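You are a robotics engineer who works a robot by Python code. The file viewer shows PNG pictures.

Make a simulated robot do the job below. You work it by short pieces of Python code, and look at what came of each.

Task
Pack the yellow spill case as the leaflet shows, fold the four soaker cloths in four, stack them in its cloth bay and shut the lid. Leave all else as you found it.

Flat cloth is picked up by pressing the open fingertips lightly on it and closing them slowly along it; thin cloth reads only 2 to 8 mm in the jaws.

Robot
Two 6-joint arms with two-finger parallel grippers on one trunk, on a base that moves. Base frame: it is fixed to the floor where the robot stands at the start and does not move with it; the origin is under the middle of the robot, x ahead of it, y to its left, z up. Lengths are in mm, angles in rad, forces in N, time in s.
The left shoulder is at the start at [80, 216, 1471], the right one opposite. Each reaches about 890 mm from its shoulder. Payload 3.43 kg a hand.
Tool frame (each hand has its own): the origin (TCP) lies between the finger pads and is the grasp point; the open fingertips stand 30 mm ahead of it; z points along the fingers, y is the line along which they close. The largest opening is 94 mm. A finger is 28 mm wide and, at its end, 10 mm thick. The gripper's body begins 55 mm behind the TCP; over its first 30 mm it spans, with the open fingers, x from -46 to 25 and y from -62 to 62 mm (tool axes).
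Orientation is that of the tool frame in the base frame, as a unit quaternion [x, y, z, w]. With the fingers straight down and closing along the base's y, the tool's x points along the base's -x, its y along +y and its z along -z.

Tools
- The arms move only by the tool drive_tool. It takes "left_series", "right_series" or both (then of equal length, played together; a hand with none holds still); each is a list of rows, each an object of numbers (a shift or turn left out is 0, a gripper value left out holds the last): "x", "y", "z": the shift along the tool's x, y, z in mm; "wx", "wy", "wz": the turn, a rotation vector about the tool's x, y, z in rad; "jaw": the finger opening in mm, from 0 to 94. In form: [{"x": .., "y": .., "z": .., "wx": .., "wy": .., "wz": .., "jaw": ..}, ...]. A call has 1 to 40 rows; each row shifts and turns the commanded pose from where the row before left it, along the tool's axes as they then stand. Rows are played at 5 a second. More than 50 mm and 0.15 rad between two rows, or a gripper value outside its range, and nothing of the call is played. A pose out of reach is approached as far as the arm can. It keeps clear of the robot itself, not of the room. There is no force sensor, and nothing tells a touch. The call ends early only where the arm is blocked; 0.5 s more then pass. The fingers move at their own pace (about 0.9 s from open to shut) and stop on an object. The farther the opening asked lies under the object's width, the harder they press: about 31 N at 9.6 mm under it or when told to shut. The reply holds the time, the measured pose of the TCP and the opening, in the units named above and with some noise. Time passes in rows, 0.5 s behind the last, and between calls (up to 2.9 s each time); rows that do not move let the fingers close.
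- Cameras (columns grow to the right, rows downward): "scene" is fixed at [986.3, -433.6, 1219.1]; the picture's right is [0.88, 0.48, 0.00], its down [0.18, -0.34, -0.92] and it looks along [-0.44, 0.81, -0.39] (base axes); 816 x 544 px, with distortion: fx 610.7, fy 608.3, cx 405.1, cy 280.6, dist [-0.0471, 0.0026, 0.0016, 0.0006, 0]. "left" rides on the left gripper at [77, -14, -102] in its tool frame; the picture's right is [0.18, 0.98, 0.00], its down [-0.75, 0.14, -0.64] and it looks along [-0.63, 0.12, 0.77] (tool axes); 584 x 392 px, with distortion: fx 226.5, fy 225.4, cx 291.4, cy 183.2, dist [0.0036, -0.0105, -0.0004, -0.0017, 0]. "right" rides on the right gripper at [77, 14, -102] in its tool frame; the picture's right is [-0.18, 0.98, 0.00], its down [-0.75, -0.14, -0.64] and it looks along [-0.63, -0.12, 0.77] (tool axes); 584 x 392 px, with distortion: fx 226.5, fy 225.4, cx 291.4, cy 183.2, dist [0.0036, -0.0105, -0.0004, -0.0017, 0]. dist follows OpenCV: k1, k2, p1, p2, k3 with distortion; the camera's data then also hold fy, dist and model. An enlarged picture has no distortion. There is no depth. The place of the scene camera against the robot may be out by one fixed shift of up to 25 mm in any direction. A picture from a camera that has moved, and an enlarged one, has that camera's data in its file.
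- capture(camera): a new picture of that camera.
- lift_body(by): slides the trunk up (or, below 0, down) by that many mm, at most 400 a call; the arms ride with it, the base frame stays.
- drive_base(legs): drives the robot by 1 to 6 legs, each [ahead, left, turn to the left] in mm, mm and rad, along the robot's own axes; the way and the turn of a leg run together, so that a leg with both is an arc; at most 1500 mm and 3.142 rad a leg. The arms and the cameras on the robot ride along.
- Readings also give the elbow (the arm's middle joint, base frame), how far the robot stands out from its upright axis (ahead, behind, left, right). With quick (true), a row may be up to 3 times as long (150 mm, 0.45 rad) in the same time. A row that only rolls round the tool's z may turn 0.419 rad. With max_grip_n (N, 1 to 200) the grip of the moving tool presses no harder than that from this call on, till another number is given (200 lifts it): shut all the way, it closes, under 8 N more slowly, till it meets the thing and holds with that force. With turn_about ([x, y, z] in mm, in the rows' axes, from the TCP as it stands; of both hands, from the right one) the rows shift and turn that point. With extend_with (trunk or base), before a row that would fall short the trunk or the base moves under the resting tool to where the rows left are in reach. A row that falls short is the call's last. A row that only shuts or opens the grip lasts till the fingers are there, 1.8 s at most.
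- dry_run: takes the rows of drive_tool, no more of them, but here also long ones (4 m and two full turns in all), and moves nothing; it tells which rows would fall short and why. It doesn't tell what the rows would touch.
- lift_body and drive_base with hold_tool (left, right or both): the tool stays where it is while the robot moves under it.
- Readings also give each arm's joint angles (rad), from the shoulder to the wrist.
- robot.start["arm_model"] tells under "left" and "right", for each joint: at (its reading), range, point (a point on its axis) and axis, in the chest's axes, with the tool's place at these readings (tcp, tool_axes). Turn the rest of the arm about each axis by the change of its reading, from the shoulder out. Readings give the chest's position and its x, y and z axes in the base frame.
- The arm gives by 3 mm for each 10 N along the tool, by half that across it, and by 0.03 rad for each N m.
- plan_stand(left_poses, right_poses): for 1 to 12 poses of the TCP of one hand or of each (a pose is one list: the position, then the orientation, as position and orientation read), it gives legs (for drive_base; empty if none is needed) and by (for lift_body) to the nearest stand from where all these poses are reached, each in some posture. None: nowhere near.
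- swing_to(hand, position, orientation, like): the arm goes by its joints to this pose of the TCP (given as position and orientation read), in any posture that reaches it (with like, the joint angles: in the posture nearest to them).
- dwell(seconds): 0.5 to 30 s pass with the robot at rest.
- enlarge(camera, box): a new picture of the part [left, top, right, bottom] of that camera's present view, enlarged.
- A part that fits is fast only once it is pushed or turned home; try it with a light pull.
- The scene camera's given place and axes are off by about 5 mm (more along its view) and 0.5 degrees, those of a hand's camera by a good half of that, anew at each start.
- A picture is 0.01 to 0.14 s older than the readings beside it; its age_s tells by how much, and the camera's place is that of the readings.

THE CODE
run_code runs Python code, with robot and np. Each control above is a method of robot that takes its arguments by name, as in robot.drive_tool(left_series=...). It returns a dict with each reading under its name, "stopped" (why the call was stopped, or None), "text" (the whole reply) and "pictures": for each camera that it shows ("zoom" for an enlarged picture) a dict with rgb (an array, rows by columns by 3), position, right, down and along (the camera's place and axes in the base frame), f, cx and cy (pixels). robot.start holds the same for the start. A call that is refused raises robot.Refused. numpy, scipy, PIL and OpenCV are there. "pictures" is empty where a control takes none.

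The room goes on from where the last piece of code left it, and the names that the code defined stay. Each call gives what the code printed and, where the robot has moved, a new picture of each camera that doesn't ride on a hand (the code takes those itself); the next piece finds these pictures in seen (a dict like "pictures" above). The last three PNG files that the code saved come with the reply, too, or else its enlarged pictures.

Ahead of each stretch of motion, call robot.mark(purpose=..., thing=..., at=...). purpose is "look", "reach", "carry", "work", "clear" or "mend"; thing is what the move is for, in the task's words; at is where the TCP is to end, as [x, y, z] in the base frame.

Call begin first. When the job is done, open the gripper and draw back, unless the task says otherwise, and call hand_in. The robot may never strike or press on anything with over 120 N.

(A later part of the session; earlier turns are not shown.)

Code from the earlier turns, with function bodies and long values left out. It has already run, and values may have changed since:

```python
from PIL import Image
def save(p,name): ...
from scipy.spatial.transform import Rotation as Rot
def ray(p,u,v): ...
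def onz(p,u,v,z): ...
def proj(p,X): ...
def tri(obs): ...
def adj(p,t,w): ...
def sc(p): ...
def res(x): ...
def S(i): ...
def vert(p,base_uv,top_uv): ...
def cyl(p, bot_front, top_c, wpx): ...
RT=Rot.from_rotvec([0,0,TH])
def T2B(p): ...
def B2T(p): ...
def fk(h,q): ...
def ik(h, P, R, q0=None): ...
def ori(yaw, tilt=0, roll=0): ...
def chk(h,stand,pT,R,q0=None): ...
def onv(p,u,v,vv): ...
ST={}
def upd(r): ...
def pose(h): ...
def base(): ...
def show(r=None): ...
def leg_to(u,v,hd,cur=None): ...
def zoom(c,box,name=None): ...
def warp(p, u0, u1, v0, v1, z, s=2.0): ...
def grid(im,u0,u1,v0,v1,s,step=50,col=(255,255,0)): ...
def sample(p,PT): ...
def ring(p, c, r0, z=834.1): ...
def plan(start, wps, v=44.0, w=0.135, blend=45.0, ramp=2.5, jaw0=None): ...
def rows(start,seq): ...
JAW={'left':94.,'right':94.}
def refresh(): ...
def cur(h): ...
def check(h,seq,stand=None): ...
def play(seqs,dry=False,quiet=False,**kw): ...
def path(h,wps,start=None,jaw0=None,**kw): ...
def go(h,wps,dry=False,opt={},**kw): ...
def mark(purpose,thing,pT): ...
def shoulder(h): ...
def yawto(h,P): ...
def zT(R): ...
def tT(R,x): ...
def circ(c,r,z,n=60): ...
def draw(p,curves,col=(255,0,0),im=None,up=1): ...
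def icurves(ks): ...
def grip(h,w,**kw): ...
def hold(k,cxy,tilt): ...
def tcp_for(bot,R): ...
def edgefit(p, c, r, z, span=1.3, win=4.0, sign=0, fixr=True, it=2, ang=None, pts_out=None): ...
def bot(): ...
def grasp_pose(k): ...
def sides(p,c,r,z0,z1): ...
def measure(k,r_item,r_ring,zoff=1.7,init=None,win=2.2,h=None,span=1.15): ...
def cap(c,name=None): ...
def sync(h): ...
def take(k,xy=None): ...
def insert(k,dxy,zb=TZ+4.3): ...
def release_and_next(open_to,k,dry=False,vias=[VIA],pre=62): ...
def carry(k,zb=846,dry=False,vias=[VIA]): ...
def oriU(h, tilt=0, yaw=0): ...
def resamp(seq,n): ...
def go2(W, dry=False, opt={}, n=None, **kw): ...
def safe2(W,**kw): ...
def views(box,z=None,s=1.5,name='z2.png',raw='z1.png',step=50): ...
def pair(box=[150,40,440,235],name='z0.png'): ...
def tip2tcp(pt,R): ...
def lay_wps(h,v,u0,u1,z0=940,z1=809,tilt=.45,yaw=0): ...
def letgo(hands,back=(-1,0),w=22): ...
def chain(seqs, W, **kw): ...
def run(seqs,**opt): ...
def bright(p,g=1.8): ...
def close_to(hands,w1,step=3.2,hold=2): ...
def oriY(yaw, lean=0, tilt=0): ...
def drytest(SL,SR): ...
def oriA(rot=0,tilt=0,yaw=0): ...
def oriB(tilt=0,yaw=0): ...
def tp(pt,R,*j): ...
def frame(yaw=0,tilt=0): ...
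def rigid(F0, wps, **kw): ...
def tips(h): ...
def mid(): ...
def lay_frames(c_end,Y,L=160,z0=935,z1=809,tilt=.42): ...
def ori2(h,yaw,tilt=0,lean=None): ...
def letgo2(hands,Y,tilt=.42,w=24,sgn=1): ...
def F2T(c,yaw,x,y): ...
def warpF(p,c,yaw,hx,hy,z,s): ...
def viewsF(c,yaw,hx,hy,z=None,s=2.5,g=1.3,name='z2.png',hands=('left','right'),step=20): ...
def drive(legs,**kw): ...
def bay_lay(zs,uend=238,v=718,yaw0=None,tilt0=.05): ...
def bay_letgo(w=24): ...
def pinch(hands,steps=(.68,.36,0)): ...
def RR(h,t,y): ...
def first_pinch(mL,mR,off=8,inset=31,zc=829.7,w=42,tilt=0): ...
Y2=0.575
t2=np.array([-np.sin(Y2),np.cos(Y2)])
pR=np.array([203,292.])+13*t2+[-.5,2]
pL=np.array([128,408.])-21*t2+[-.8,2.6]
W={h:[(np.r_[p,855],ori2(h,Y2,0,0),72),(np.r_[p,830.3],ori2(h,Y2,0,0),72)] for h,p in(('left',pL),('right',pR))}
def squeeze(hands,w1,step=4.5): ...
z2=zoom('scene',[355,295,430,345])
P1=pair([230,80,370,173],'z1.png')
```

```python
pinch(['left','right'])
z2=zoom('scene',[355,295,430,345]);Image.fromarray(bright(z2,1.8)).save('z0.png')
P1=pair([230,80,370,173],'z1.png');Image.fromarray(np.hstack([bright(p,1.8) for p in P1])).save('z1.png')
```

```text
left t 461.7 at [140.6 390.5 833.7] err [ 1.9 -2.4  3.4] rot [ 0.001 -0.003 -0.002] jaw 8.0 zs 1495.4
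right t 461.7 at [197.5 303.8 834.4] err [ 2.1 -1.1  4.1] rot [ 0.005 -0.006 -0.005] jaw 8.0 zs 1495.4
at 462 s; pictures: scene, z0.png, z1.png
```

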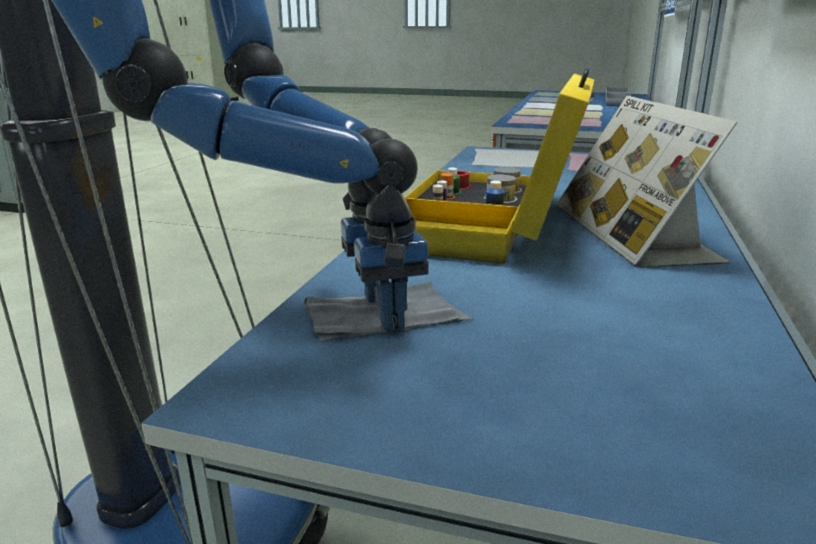

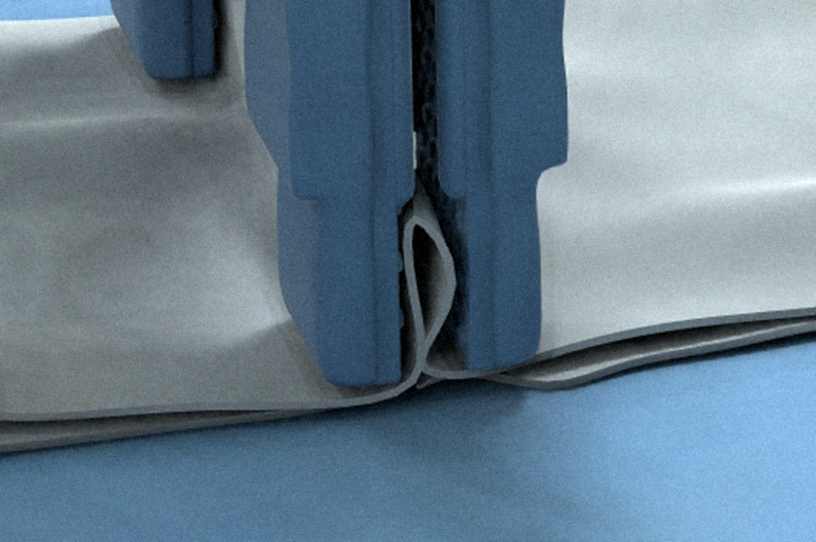

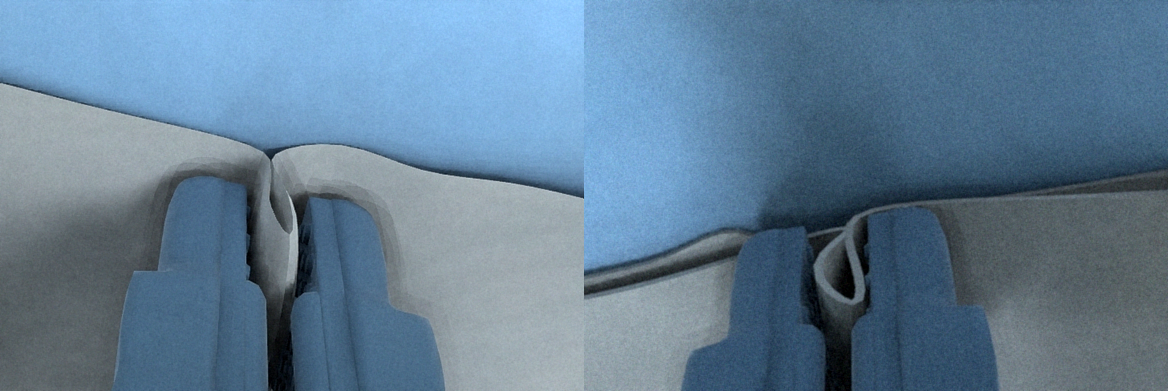

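```python
W={h:[(cur(h)[0]+[0,0,26],cur(h)[1],0)] for h in('left','right')}
safe2(W,v=10)
z2=zoom('scene',[345,275,450,345]);Image.fromarray(bright(z2,1.8)).save('z0.png')
P1=pair([215,50,385,163],'z1.png');Image.fromarray(np.hstack([bright(p,1.8) for p in P1])).save('z1.png')
```

```text
left 6 ([0.0, 0.57, 233.0, 1140.11], [-0.49, 0.12, 0.0, 1.32, 0.0, -1.44, -0.52])
right 6 ([0.0, 0.61, 258.68, 1153.33], [-0.38, 0.25, 0.0, 1.15, 0.0, -1.39, -1.76])
left t 463.2 at [140.  390.8 856.2] err [ 1.4 -2.2 -0.1] rot [ 0.001  0.004 -0.002] jaw 5.6 zs 1495.3
right t 463.2 at [195.7 303.5 855.8] err [ 0.3 -1.4 -0.5] rot [ 0.004  0.002 -0.004] jaw 5.6 zs 1495.3
at 465 s; pictures: scene, z0.png, z1.png
```

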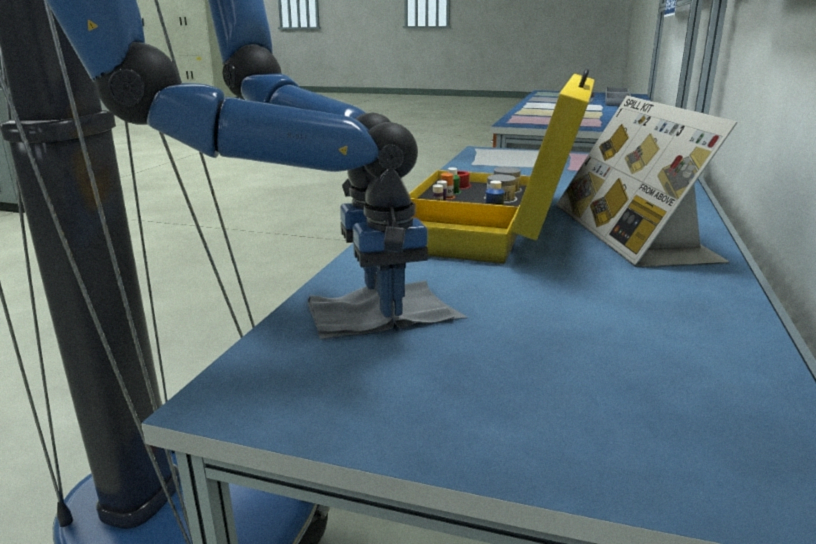

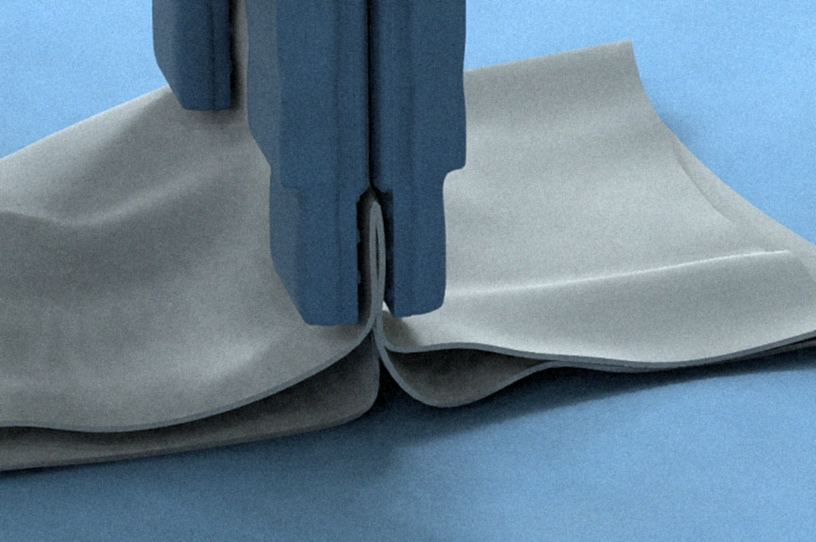

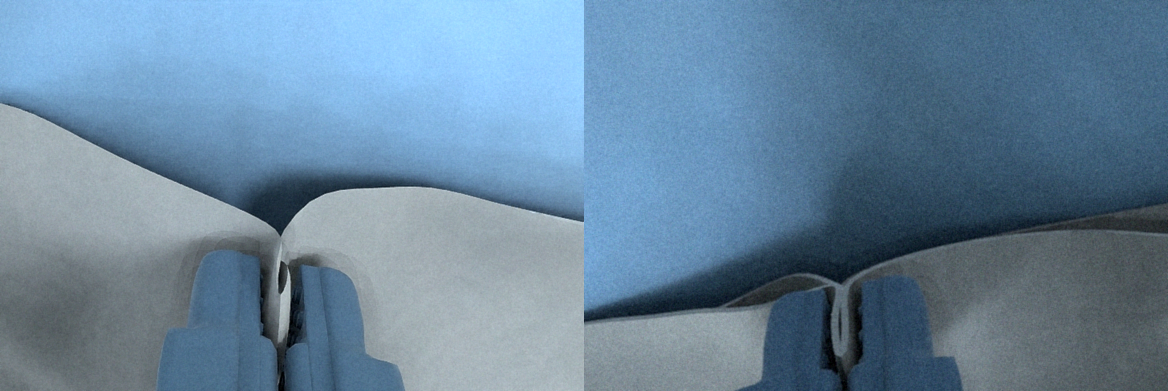

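```python
mark('carry','grey soaker cloth',[25,410,990])
m=mid()
run(rigid((m,frame(Y2)),[(m+[-4,0,85],frame(Y2-.05)),([110,355,950],frame(.3,.03)),([25,360,960],frame(0,.05))],v=28))
z2=zoom('scene',[215,170,395,330]);Image.fromarray(bright(z2,1.8)).save('z0.png')
P1=pair([190,0,410,147],'z1.png');Image.fromarray(np.hstack([bright(p,1.5) for p in P1])).save('z1.png')
```

```text
left 11 ([0.0, 0.17, 226.72, 1131.3], [-0.64, -0.22, 0.0, 2.1, -0.03, -1.84, -0.95])
right 11 ([0.0, 0.17, 228.28, 1131.18], [-0.65, -0.22, 0.0, 2.1, -0.03, -1.84, -0.92])
left t 468.2 at [ 24.9 409.5 989.8] err [ 1.3 -2.9 -0.2] rot [0.001 0.002 0.003] jaw 6.0 zs 1495.3
right t 468.2 at [ 23.3 305.6 989.4] err [-0.1 -2.  -0.6] rot [ 0.005 -0.003 -0.003] jaw 3.2 zs 1495.3
at 469 s; pictures: scene, z0.png, z1.png
```

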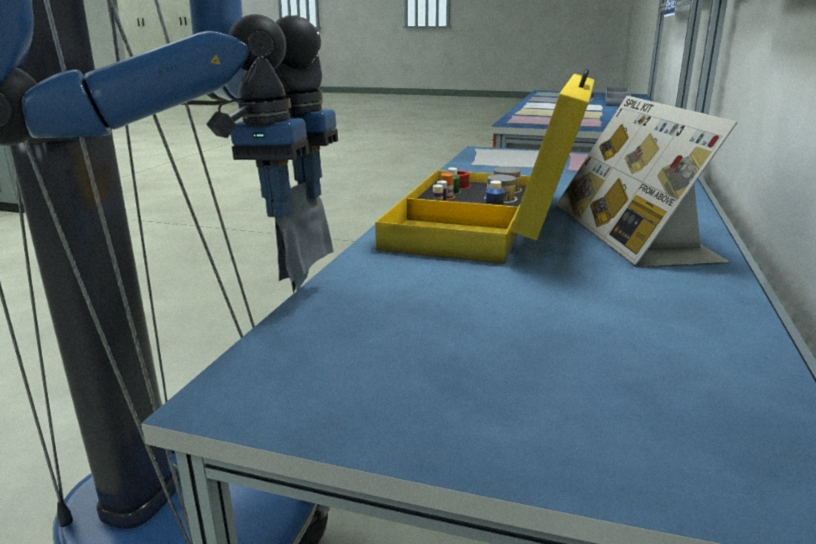

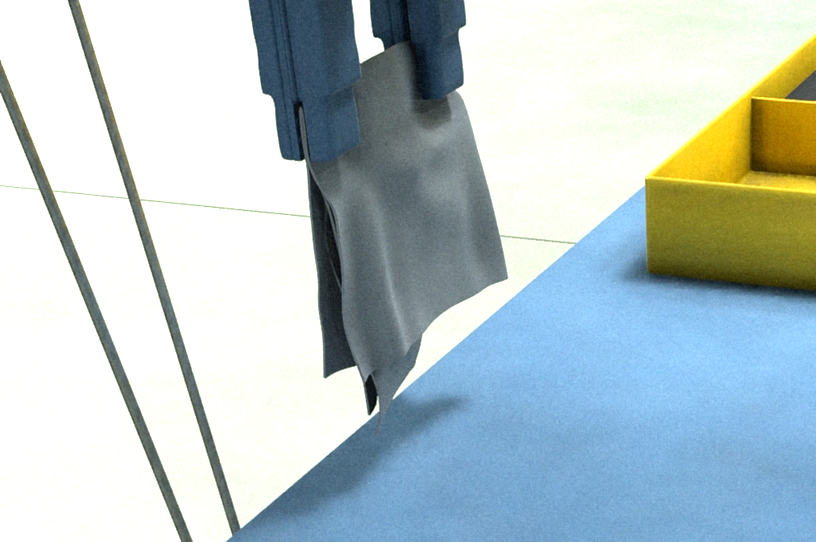

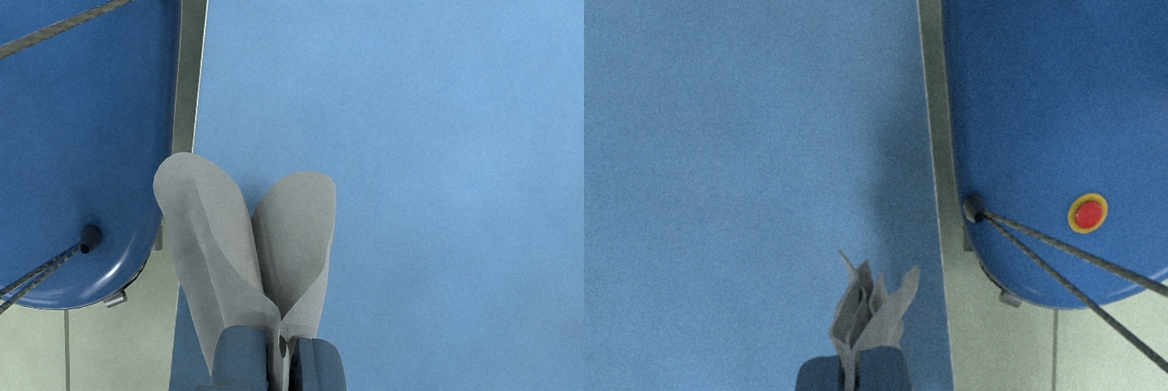

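```python
z2=zoom('scene',[235,195,385,295]);Image.fromarray(bright(z2,1.7)).save('z0.png')
b=zoom('right',[255,75,345,135]);Image.fromarray(bright(b,1.8)).save('z1.png')
z3=zoom('scene',[255,185,315,265]);Image.fromarray(bright(z3,2.2)).save('z2.png')
```

```text
at 473 s; pictures: z0.png, z1.png, z2.png
```

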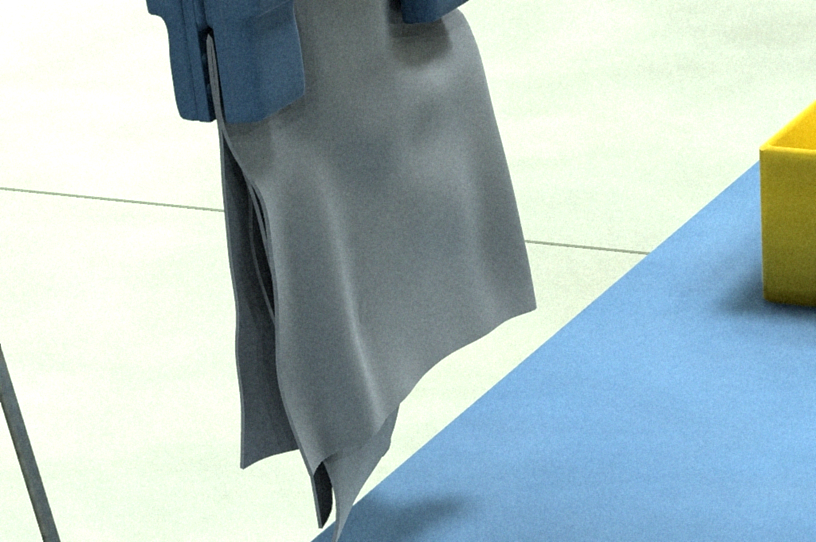

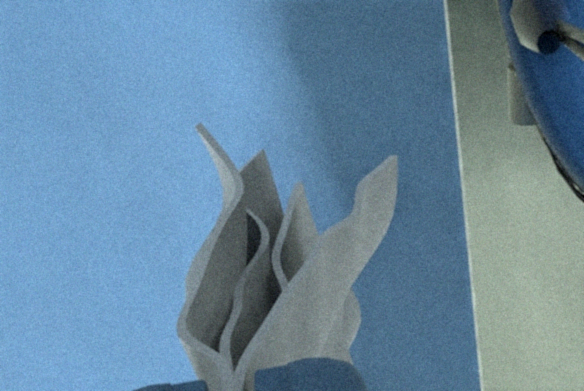

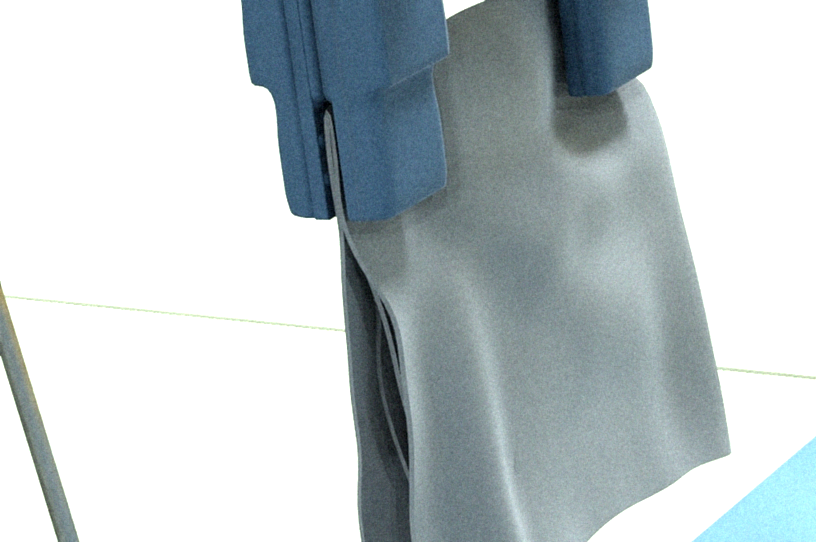

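```python
zs_=sc(z2)
C={}
for nm,obs in (('outer far',[(b,199,124),(zs_,322,463)]),('outer near',[(b,396,156),(zs_,243,468)]),('inner far',[(b,263,150),(zs_,338,545)]),('inner near',[(b,299,181),(zs_,320,528)])):
    X,e=tri(obs);C[nm]=B2T(X);print(nm,B2T(X).round(1),e)
```

```text
outer far [ 38.1 306.2 856. ] [2.3, 2.3]
outer near [  7.2 319.1 846.2] [0.9, 0.9]
inner far [ 32.  323.5 822.7] [2.1, 2.1]
inner near [ 25.3 328.3 825.7] [1.0, 1.0]
at 473 s; pictures: none, as the robot has not moved
```

```python
pl,Rl=cur('left');pr,Rr=cur('right');pl0=pl.copy();pr0=pr.copy();Rr0=Rr
def rollR(a): return RT*Rot.from_rotvec([a,0,0])*RT.inv()
def arcpose(a,dz,deep=0):
    H=pl0+[0,-14,dz];R=rollR(a)*Rr0
    return H+Rot.from_rotvec([a,0,0]).apply(pr0-pl0-[0,-14,0])+deep*zT(R),R
for a in(.7,1.05): print(arcpose(a,25)[0].round(1),zT(arcpose(a,25)[1]).round(2))
W={'left':[(pl0+[0,0,25],Rl,0)],'right':[arcpose(a,25*a/.9)+(0,) for a in(.3,.6,.9)]}
d=go2(W,dry=True,v=20,w=.1);print(d['text'][:300])
```

```text
[ 23.4 329.  956.5] [ 0.05  0.64 -0.76]
[ 23.4 353.2 936.2] [ 0.05  0.87 -0.5 ]
left 12 ([0.0, 0.09, 242.86, 1133.11], [-0.64, -0.2, 0.0, 2.16, -0.03, -1.92, -0.95])
right 12 ([0.0, 0.18, 232.32, 1133.91], [-0.18, -0.36, 0.0, 1.82, 0.91, -1.31, -1.54])
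every row is in reach
at 477 s; pictures: scene
```

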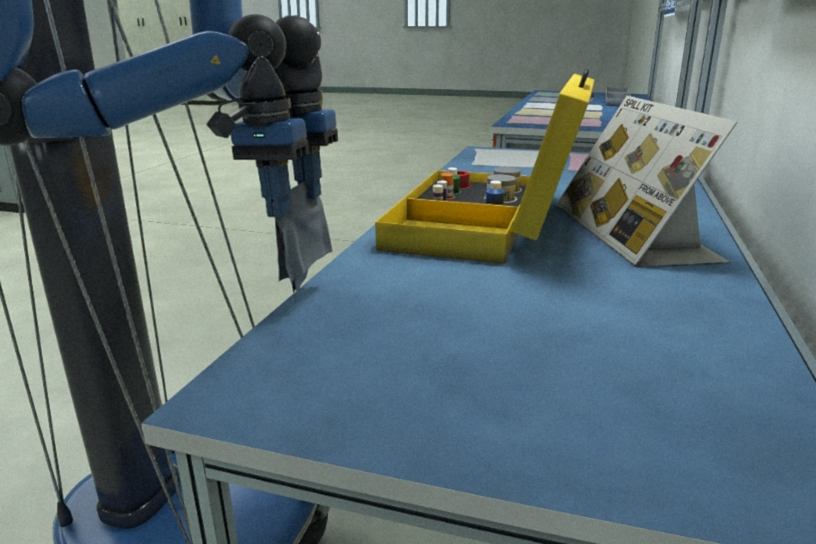

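```python
mark('mend','grey soaker cloth',W['right'][-1][0])
safe2(W,v=20,w=.1)
z2=zoom('scene',[235,175,415,315]);Image.fromarray(bright(z2,1.7)).save('z0.png')
P1=pair([200,20,400,154],'z1.png');Image.fromarray(np.hstack([bright(p,1.5) for p in P1])).save('z1.png')
```

```text
left 12 ([0.0, 0.09, 242.86, 1133.11], [-0.64, -0.2, 0.0, 2.16, -0.03, -1.92, -0.95])
right 12 ([0.0, 0.18, 232.32, 1133.91], [-0.18, -0.36, 0.0, 1.82, 0.91, -1.31, -1.54])
left t 480.3 at [  25.   409.2 1014.5] err [ 1.4 -3.2 -0.5] rot [0.002 0.    0.003] jaw 6.0 zs 1495.3
right t 480.3 at [ 24.2 339.8 943.4] err [ 0.8 -2.1 -0.4] rot [ 0.003 -0.    -0.006] jaw 3.2 zs 1495.3
at 482 s; pictures: scene, z0.png, z1.png
```

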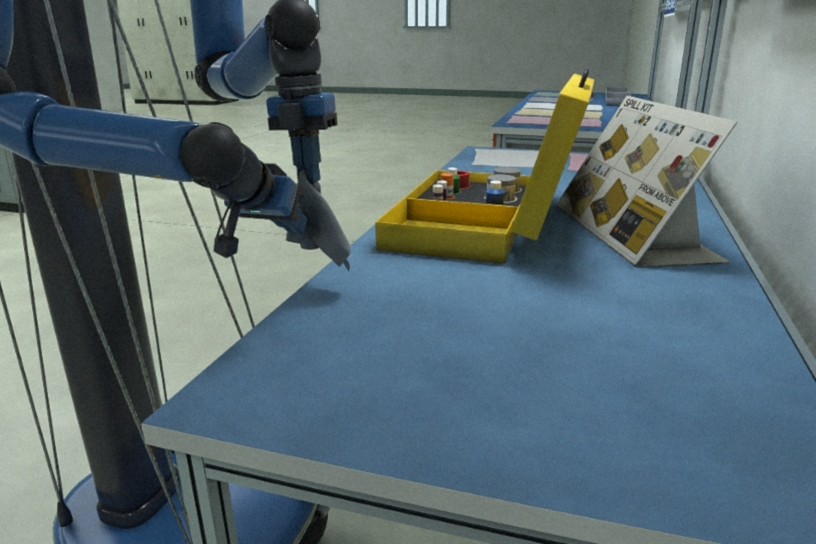

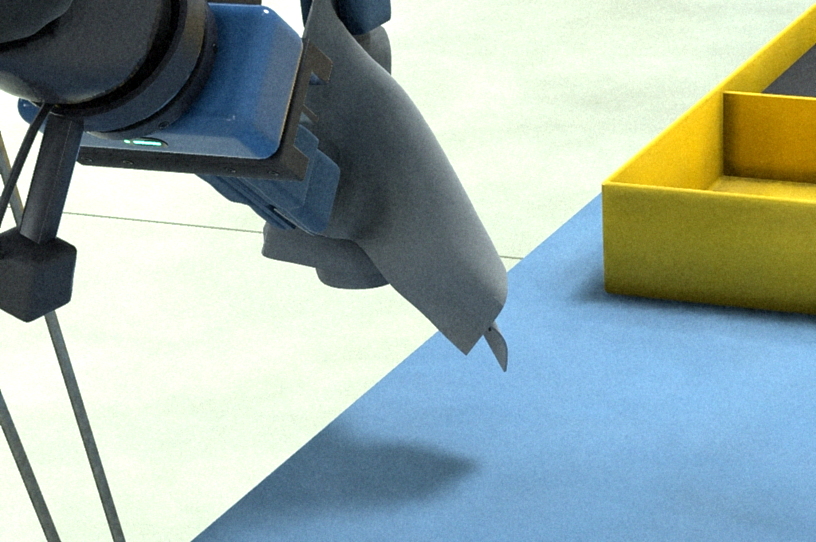

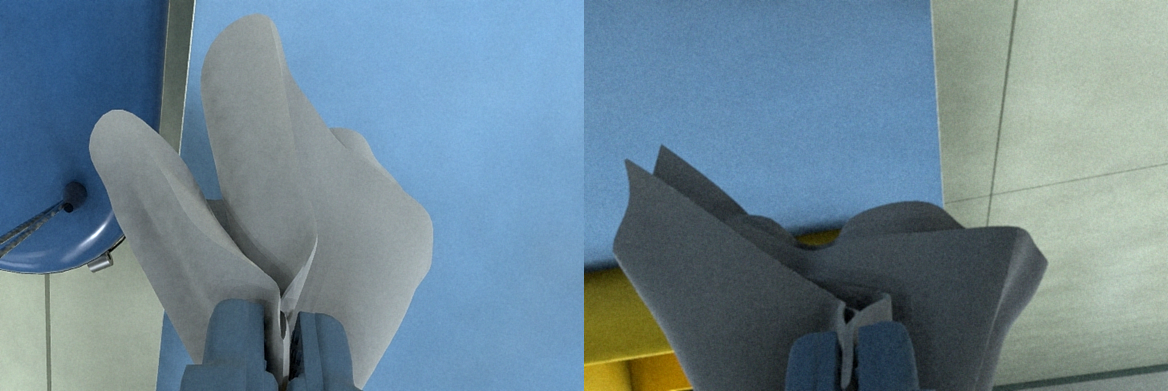

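```python
p,R=cur('right')
play({'right':[(p+zT(R)*a,R,j) for a,j in((0,12),(2,18),(5,24),(8,28),(10,28),(10,28))]})
z2=zoom('scene',[235,175,415,315]);Image.fromarray(bright(z2,1.7)).save('z0.png')
P1=pair([180,20,420,181],'z1.png');Image.fromarray(np.hstack([bright(p,1.7) for p in P1])).save('z1.png')
```

```text
right t 486.5 at [ 24.4 347.5 937.1] err [ 0.5 -2.2 -0.5] rot [ 0.003  0.002 -0.005] jaw 28.0 zs 1495.3
at 488 s; pictures: scene, z0.png, z1.png
```

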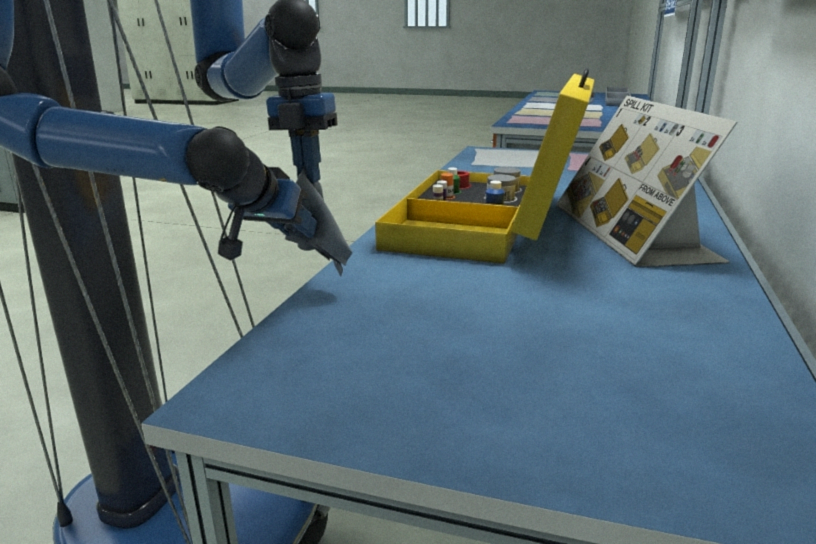

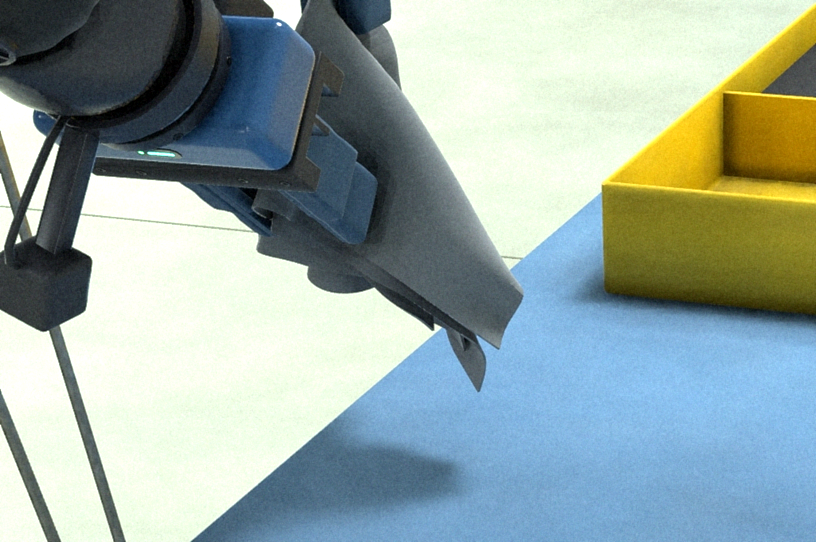

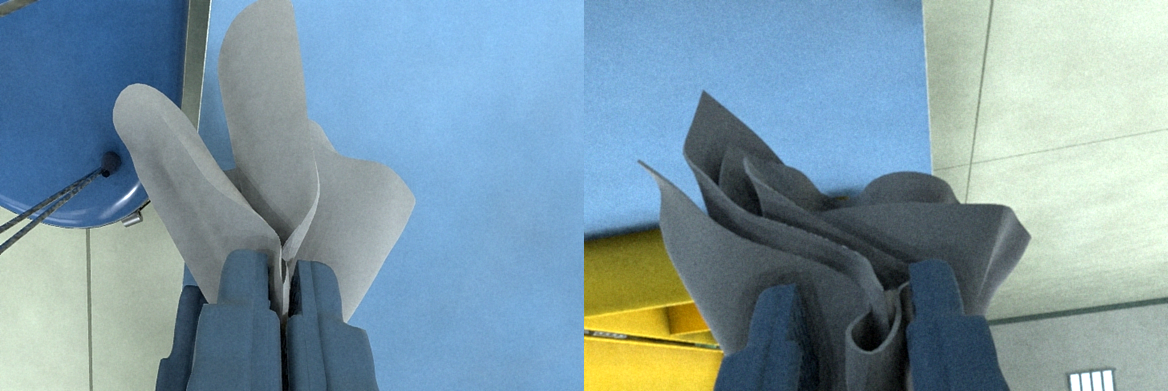

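```python
b=zoom('right',[255,105,345,180]);Image.fromarray(bright(b,2.6)).resize((1168,int(1168*b['rgb'].shape[0]/b['rgb'].shape[1]))).save('z1.png')
z2=zoom('scene',[280,205,360,285]);Image.fromarray(bright(z2,2.4)).save('z0.png')
p,R=pose('right');print(b['rgb'].shape,[proj(b,T2B(p+zT(R)*a+tT(R,[14,0,0]))).round(0)*2 for a in(0,15,30,45)])
```

```text
(391, 584, 3) [array([[442., 510.]]), array([[446., 364.]]), array([[450., 242.]]), array([[452., 138.]])]
at 492 s; pictures: z1.png, z0.png
```

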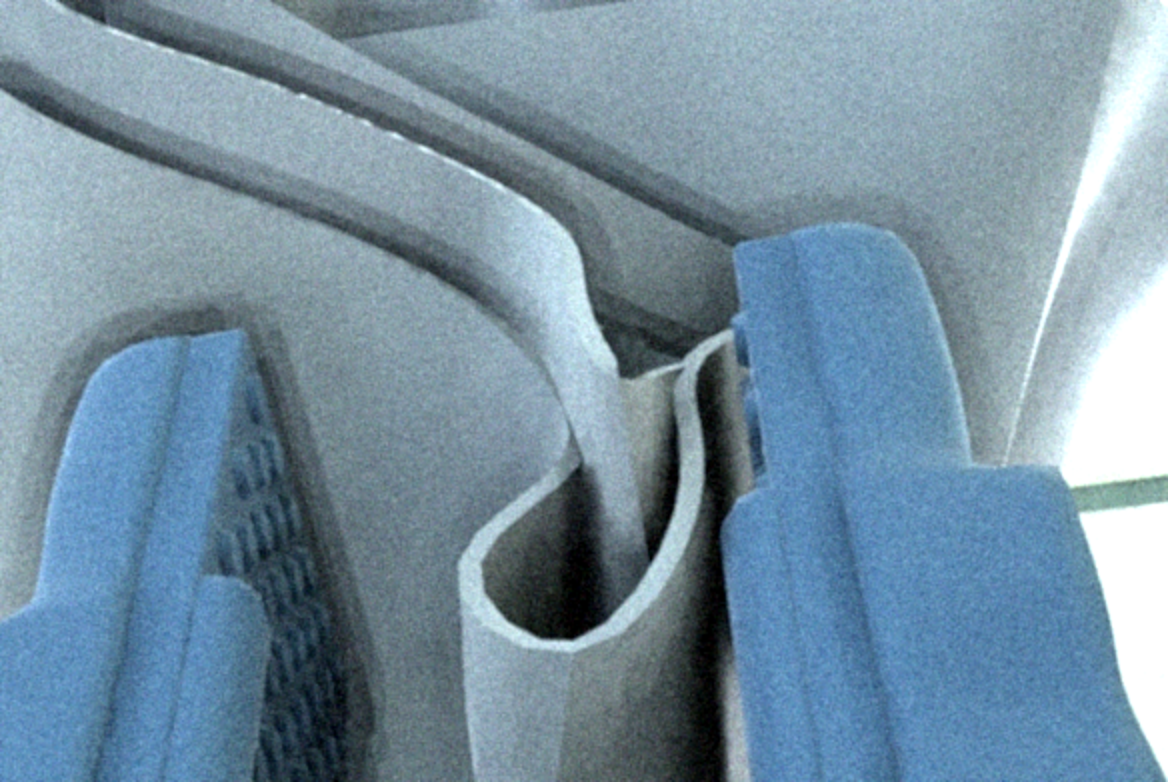

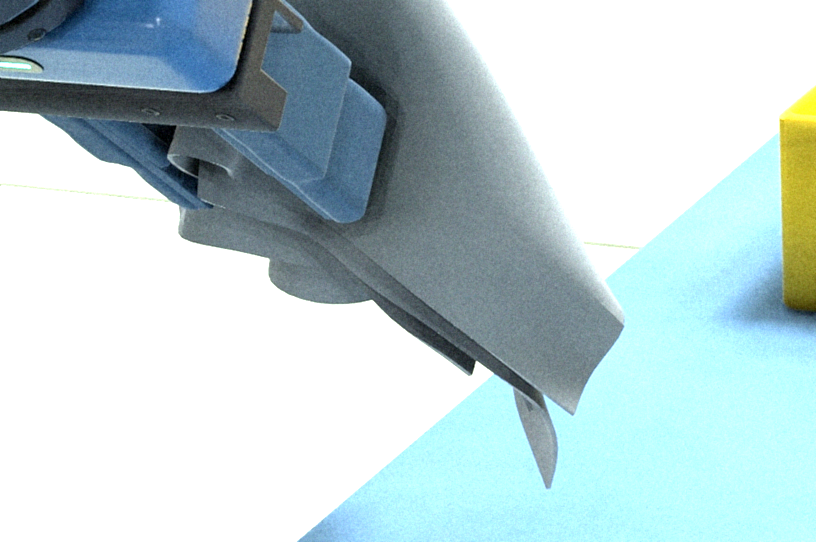

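```python
p,R=cur('right')
play({'right':[(p-zT(R)*a+np.array([-b_,0,0]),R,j) for a,b_,j in((2,2,22),(4,4,14),(5,4,6),(5,3,0),(5,2,0),(5,1,0))]})
if ST['right_gripper_width']>4.2:
    W={'right':[arcpose(a,25,deep=5)+(0,) for a in(.6,.3,0)]}
    W['left']=[(pl0+[0,0,25],Rl,0)]
    safe2(W,v=20,w=.1)
z2=zoom('scene',[225,160,405,300]);Image.fromarray(bright(z2,1.7)).save('z0.png')
P1=pair([200,20,400,154],'z1.png');Image.fromarray(np.hstack([bright(p,1.5) for p in P1])).save('z1.png')
```

```text
right t 497.1 at [ 23.2 343.7 940.2] err [ 0.6 -2.2 -0.5] rot [ 0.003  0.002 -0.005] jaw 7.2 zs 1495.3
right 12 ([0.0, 0.1, 234.42, 1133.07], [-0.65, -0.2, 0.0, 2.15, -0.03, -1.91, -0.92])
left 1 ([0.0, 0.09, 242.86, 1133.11], [-0.64, -0.2, 0.0, 2.16, -0.03, -1.92, -0.95])
right t 500.4 at [  23.9  305.1 1009.2] err [ 0.2 -2.5 -0.8] rot [ 0.005 -0.003 -0.006] jaw 7.2 zs 1495.3
left t 500.4 at [  24.9  408.9 1014.8] err [ 1.3 -3.5 -0.2] rot [ 0.001  0.002 -0.   ] jaw 6.0 zs 1495.3
at 502 s; pictures: scene, z0.png, z1.png
```

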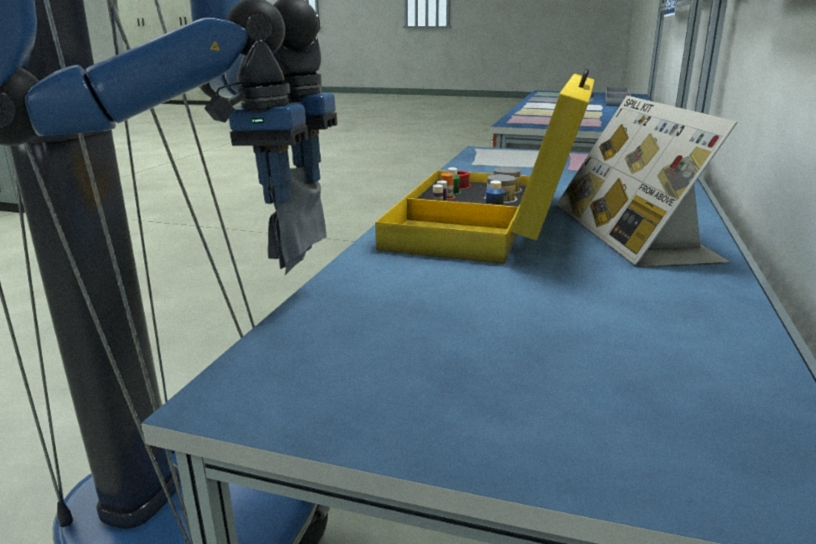

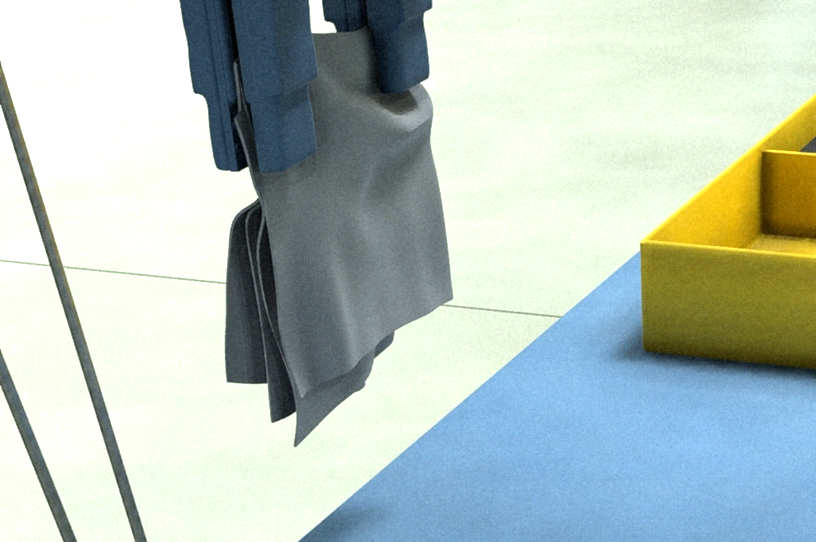

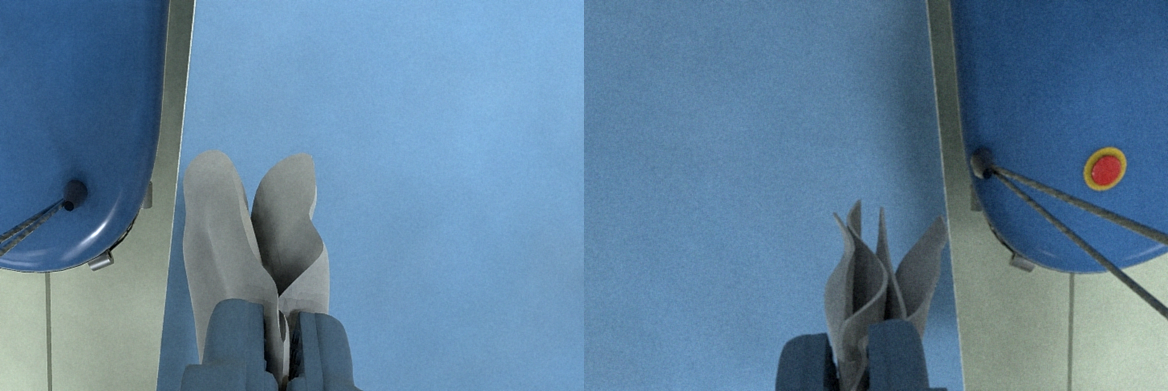

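```python
show()
zs_=sc(z2);b=P1[1]
C={}
for nm,obs in (('outer far',[(b,250,213),(zs_,304,398)]),('outer near',[(b,356,217),(zs_,227,382)]),('inner far',[(b,275,199),(zs_,296,446)]),('inner near',[(b,297,207),(zs_,272,422)])):
    X,e=tri(obs);C[nm]=B2T(X);print(nm,B2T(X).round(1),e)
z3=zoom('scene',[245,165,345,280]);Image.fromarray(bright(z3,2.)).save('z0.png')
bb=zoom('right',[255,75,345,155]);Image.fromarray(bright(bb,1.8)).save('z1.png')
```

```text
left [  24.9  408.9 1014.8] z [ 0.048  0.001 -0.999] y [ 0.999 -0.     0.048] jaw 6.0 q [-0.649, -0.194, 0.0, 2.157, -0.031, -1.922, -0.941]
right [  23.9  305.1 1009.2] z [ 0.053  0.005 -0.999] y [-0.999  0.006 -0.053] jaw 7.2 q [-0.641, -0.213, 0.0, 2.154, -0.028, -1.897, -0.929]
base [-283.078  356.604    0.008 1495.3  ]
outer far [ 35.1 299.7 887.5] [0.8, 0.8]
outer near [ -0.3 306.  888.4] [0.3, 0.3]
inner far [ 28.  303.5 865.3] [0.6, 0.6]
inner near [ 19.3 303.9 874.6] [0.4, 0.4]
at 505 s; pictures: z0.png, z1.png
```

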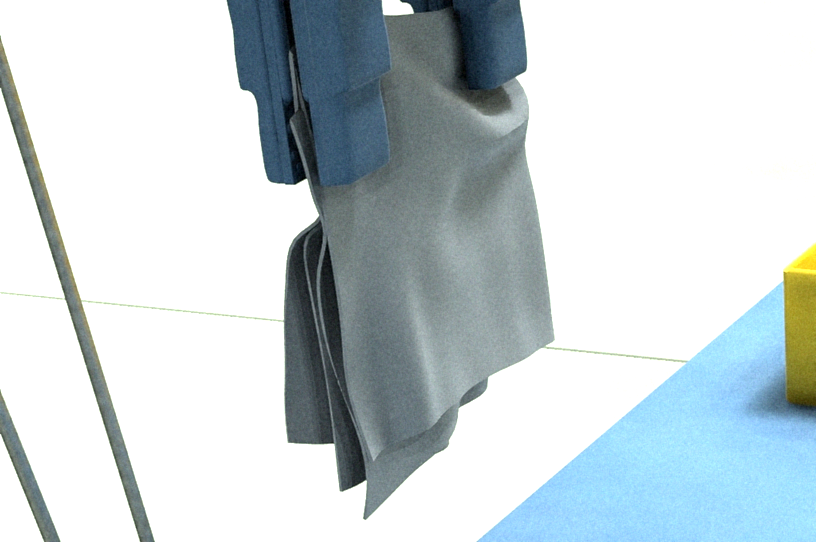

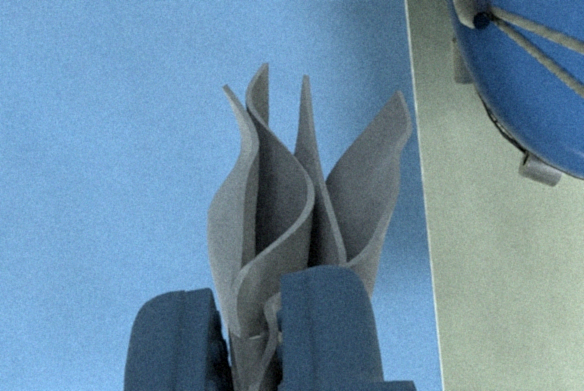

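```python
mark('carry','grey soaker cloth',[228,770,844])
drive([leg_to(-285,717,0.0)])
def bay_in(zs,bl,br,ur=262,v=719,span=None):
    # bl,br: depth of the ridge in the left and right jaws
    sp=(span or np.linalg.norm((tips('left')-tips('right'))[:2]))/2;W={}
    for h,b_,sg in(('left',bl,1),('right',br,-1)):
        ue=ur-b_-4;d=(bl+br)/2-b_
        W[h]=[tp(np.array([u,v+sg*sp,z]),ori2(h,0,t,0),0) for u,z,t in((55,936+d,.05),(ue-72,zs+74+d*.5,.03),(ue-16,zs+17,0),(ue,zs+9,0))]
    return W
W=bay_in(805.5,30,44)
safe2(W,v=17,blend=25)
z2=zoom('scene',[370,150,530,270]);Image.fromarray(bright(z2,1.5)).save('z0.png')
ps=views((40,330,600,840),z=809,s=2)
```

```text
t 508.6 stopped None
left [  22.6  776.9 1014.6] z [ 0.049  0.004 -0.999] y [ 0.999 -0.003  0.049] jaw 6.0 q [-0.649, -0.194, 0.0, 2.155, -0.033, -1.923, -0.939]
right [  21.3  672.3 1009.1] z [ 0.051  0.008 -0.999] y [-0.999  0.009 -0.05 ] jaw 7.2 q [-0.637, -0.213, 0.0, 2.155, -0.028, -1.897, -0.929]
base [-285.537  724.399    0.005 1495.3  ]
left 19 ([0.0, 0.09, 227.12, 1131.27], [-0.38, 0.39, 0.0, 0.89, 0.0, -1.28, -1.2])
right 19 ([0.0, 0.12, 228.37, 1131.16], [-0.36, 0.32, 0.0, 1.01, 0.0, -1.32, -1.21])
left t 513.6 at [227.3 772.6 844.8] err [-0.7  1.3  0.3] rot [-0.003  0.     0.003] jaw 6.0 zs 1495.3
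right t 513.6 at [213.8 668.4 845.8] err [-0.2  1.6  1.3] rot [-0.003 -0.003 -0.002] jaw 7.2 zs 1495.3
at 515 s; pictures: scene, z0.png, z1.png, z2.png
```

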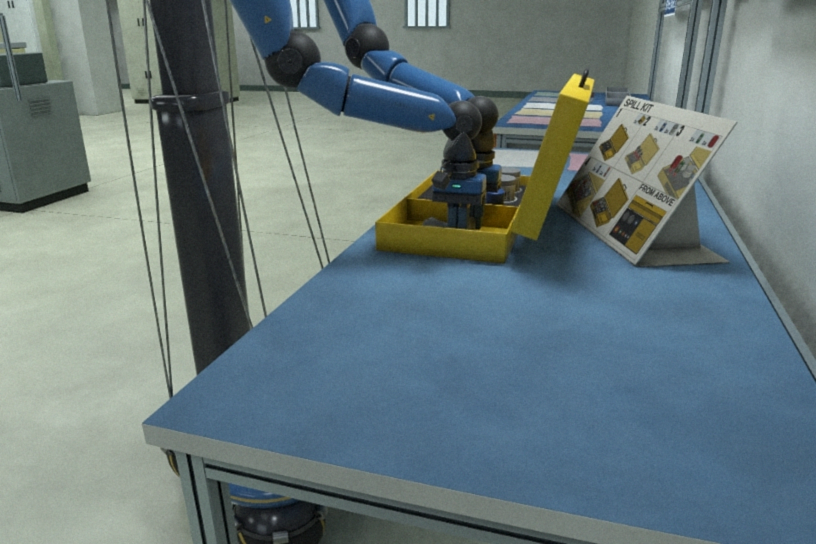

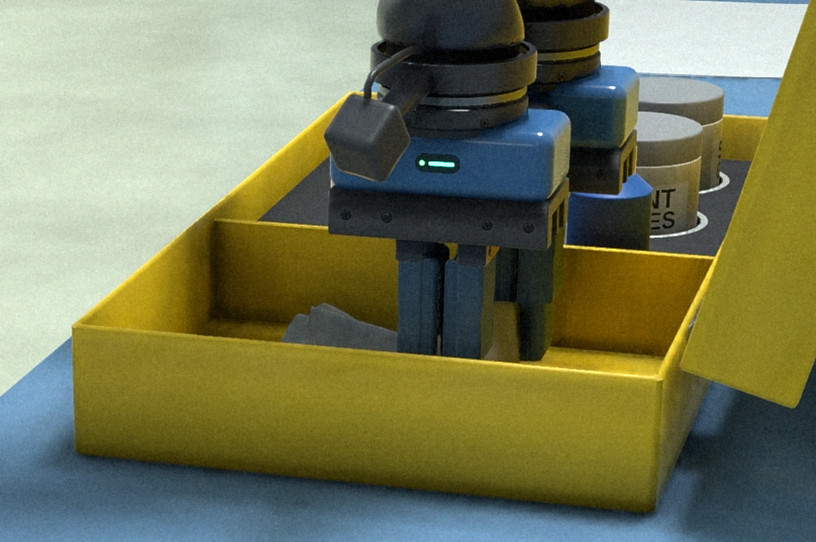

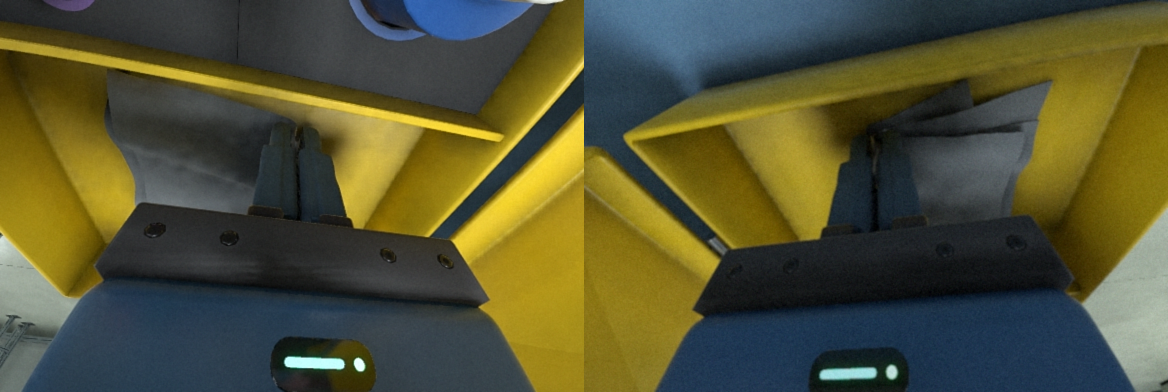

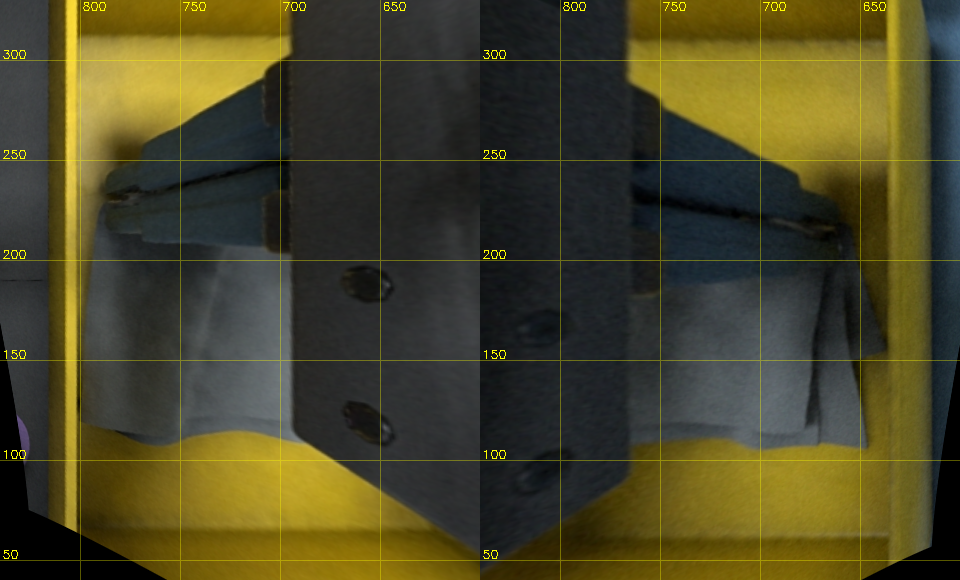

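```python
b=zoom('right',[270,55,490,200]);a=zoom('left',[80,50,320,210])
Image.fromarray(bright(b,2.6)).resize((1168,int(1168*b['rgb'].shape[0]/b['rgb'].shape[1]))).save('z1.png')
Image.fromarray(bright(a,2.)).resize((1168,int(1168*a['rgb'].shape[0]/a['rgb'].shape[1]))).save('z2.png')
```

```text
at 518 s; pictures: z1.png, z2.png
```

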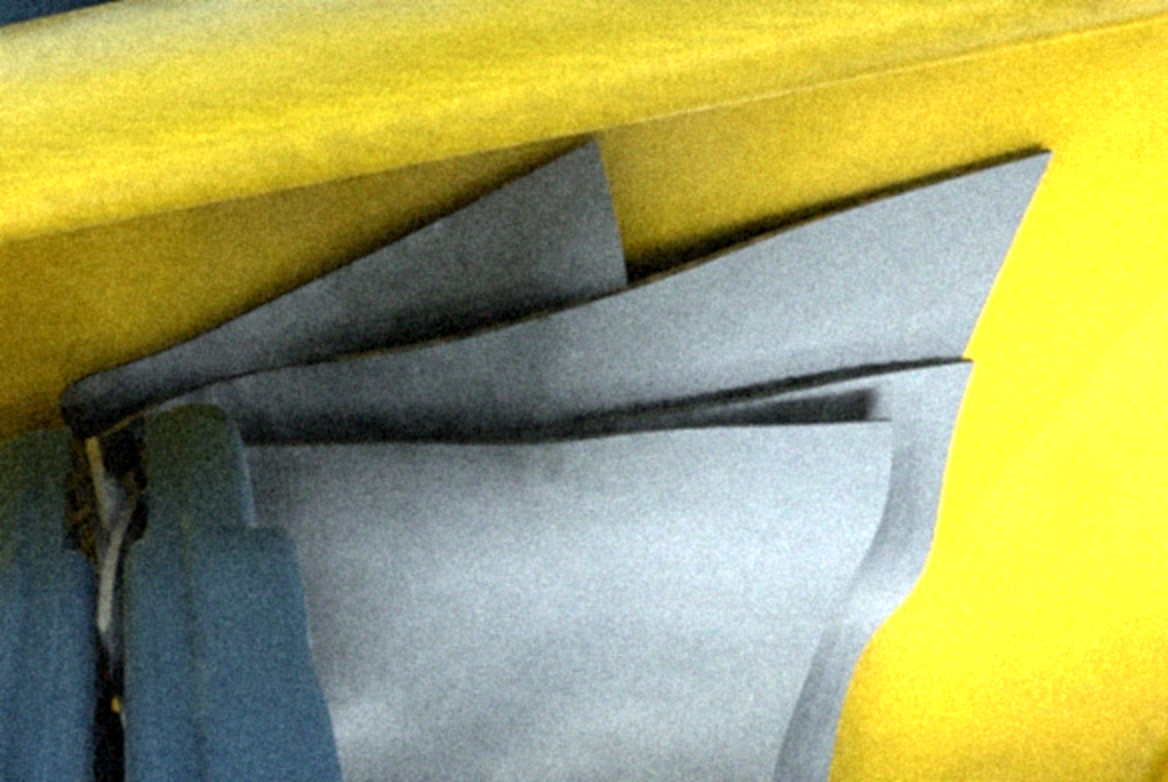

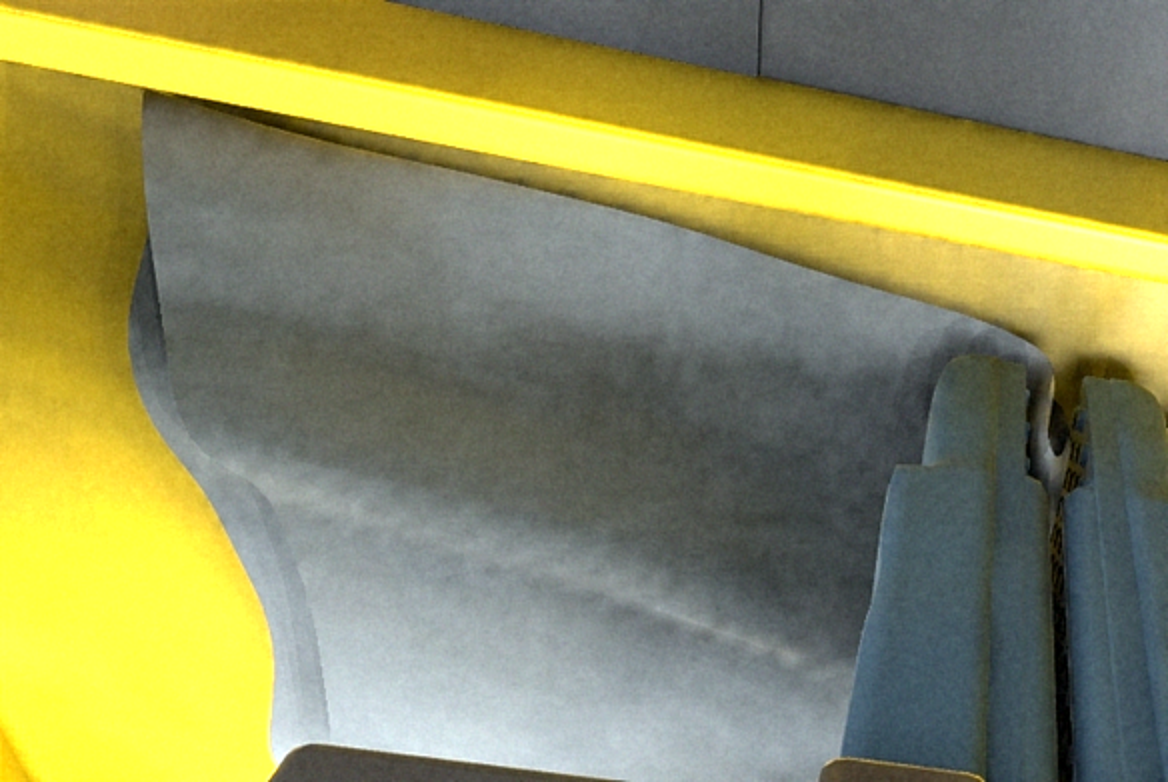

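```python
ims=[]
for k in range(4):
    b=zoom('right',[320,68,420,135]);ims.append(b['rgb'].astype(float))
im=np.clip(np.mean(ims,0)*2.8,0,255).astype(np.uint8)
Image.fromarray(im).resize((1168,int(1168*im.shape[0]/im.shape[1])),Image.BICUBIC).save('z1.png');print(im.shape)
```

```text
(391, 584, 3)
at 523 s; pictures: z1.png
```

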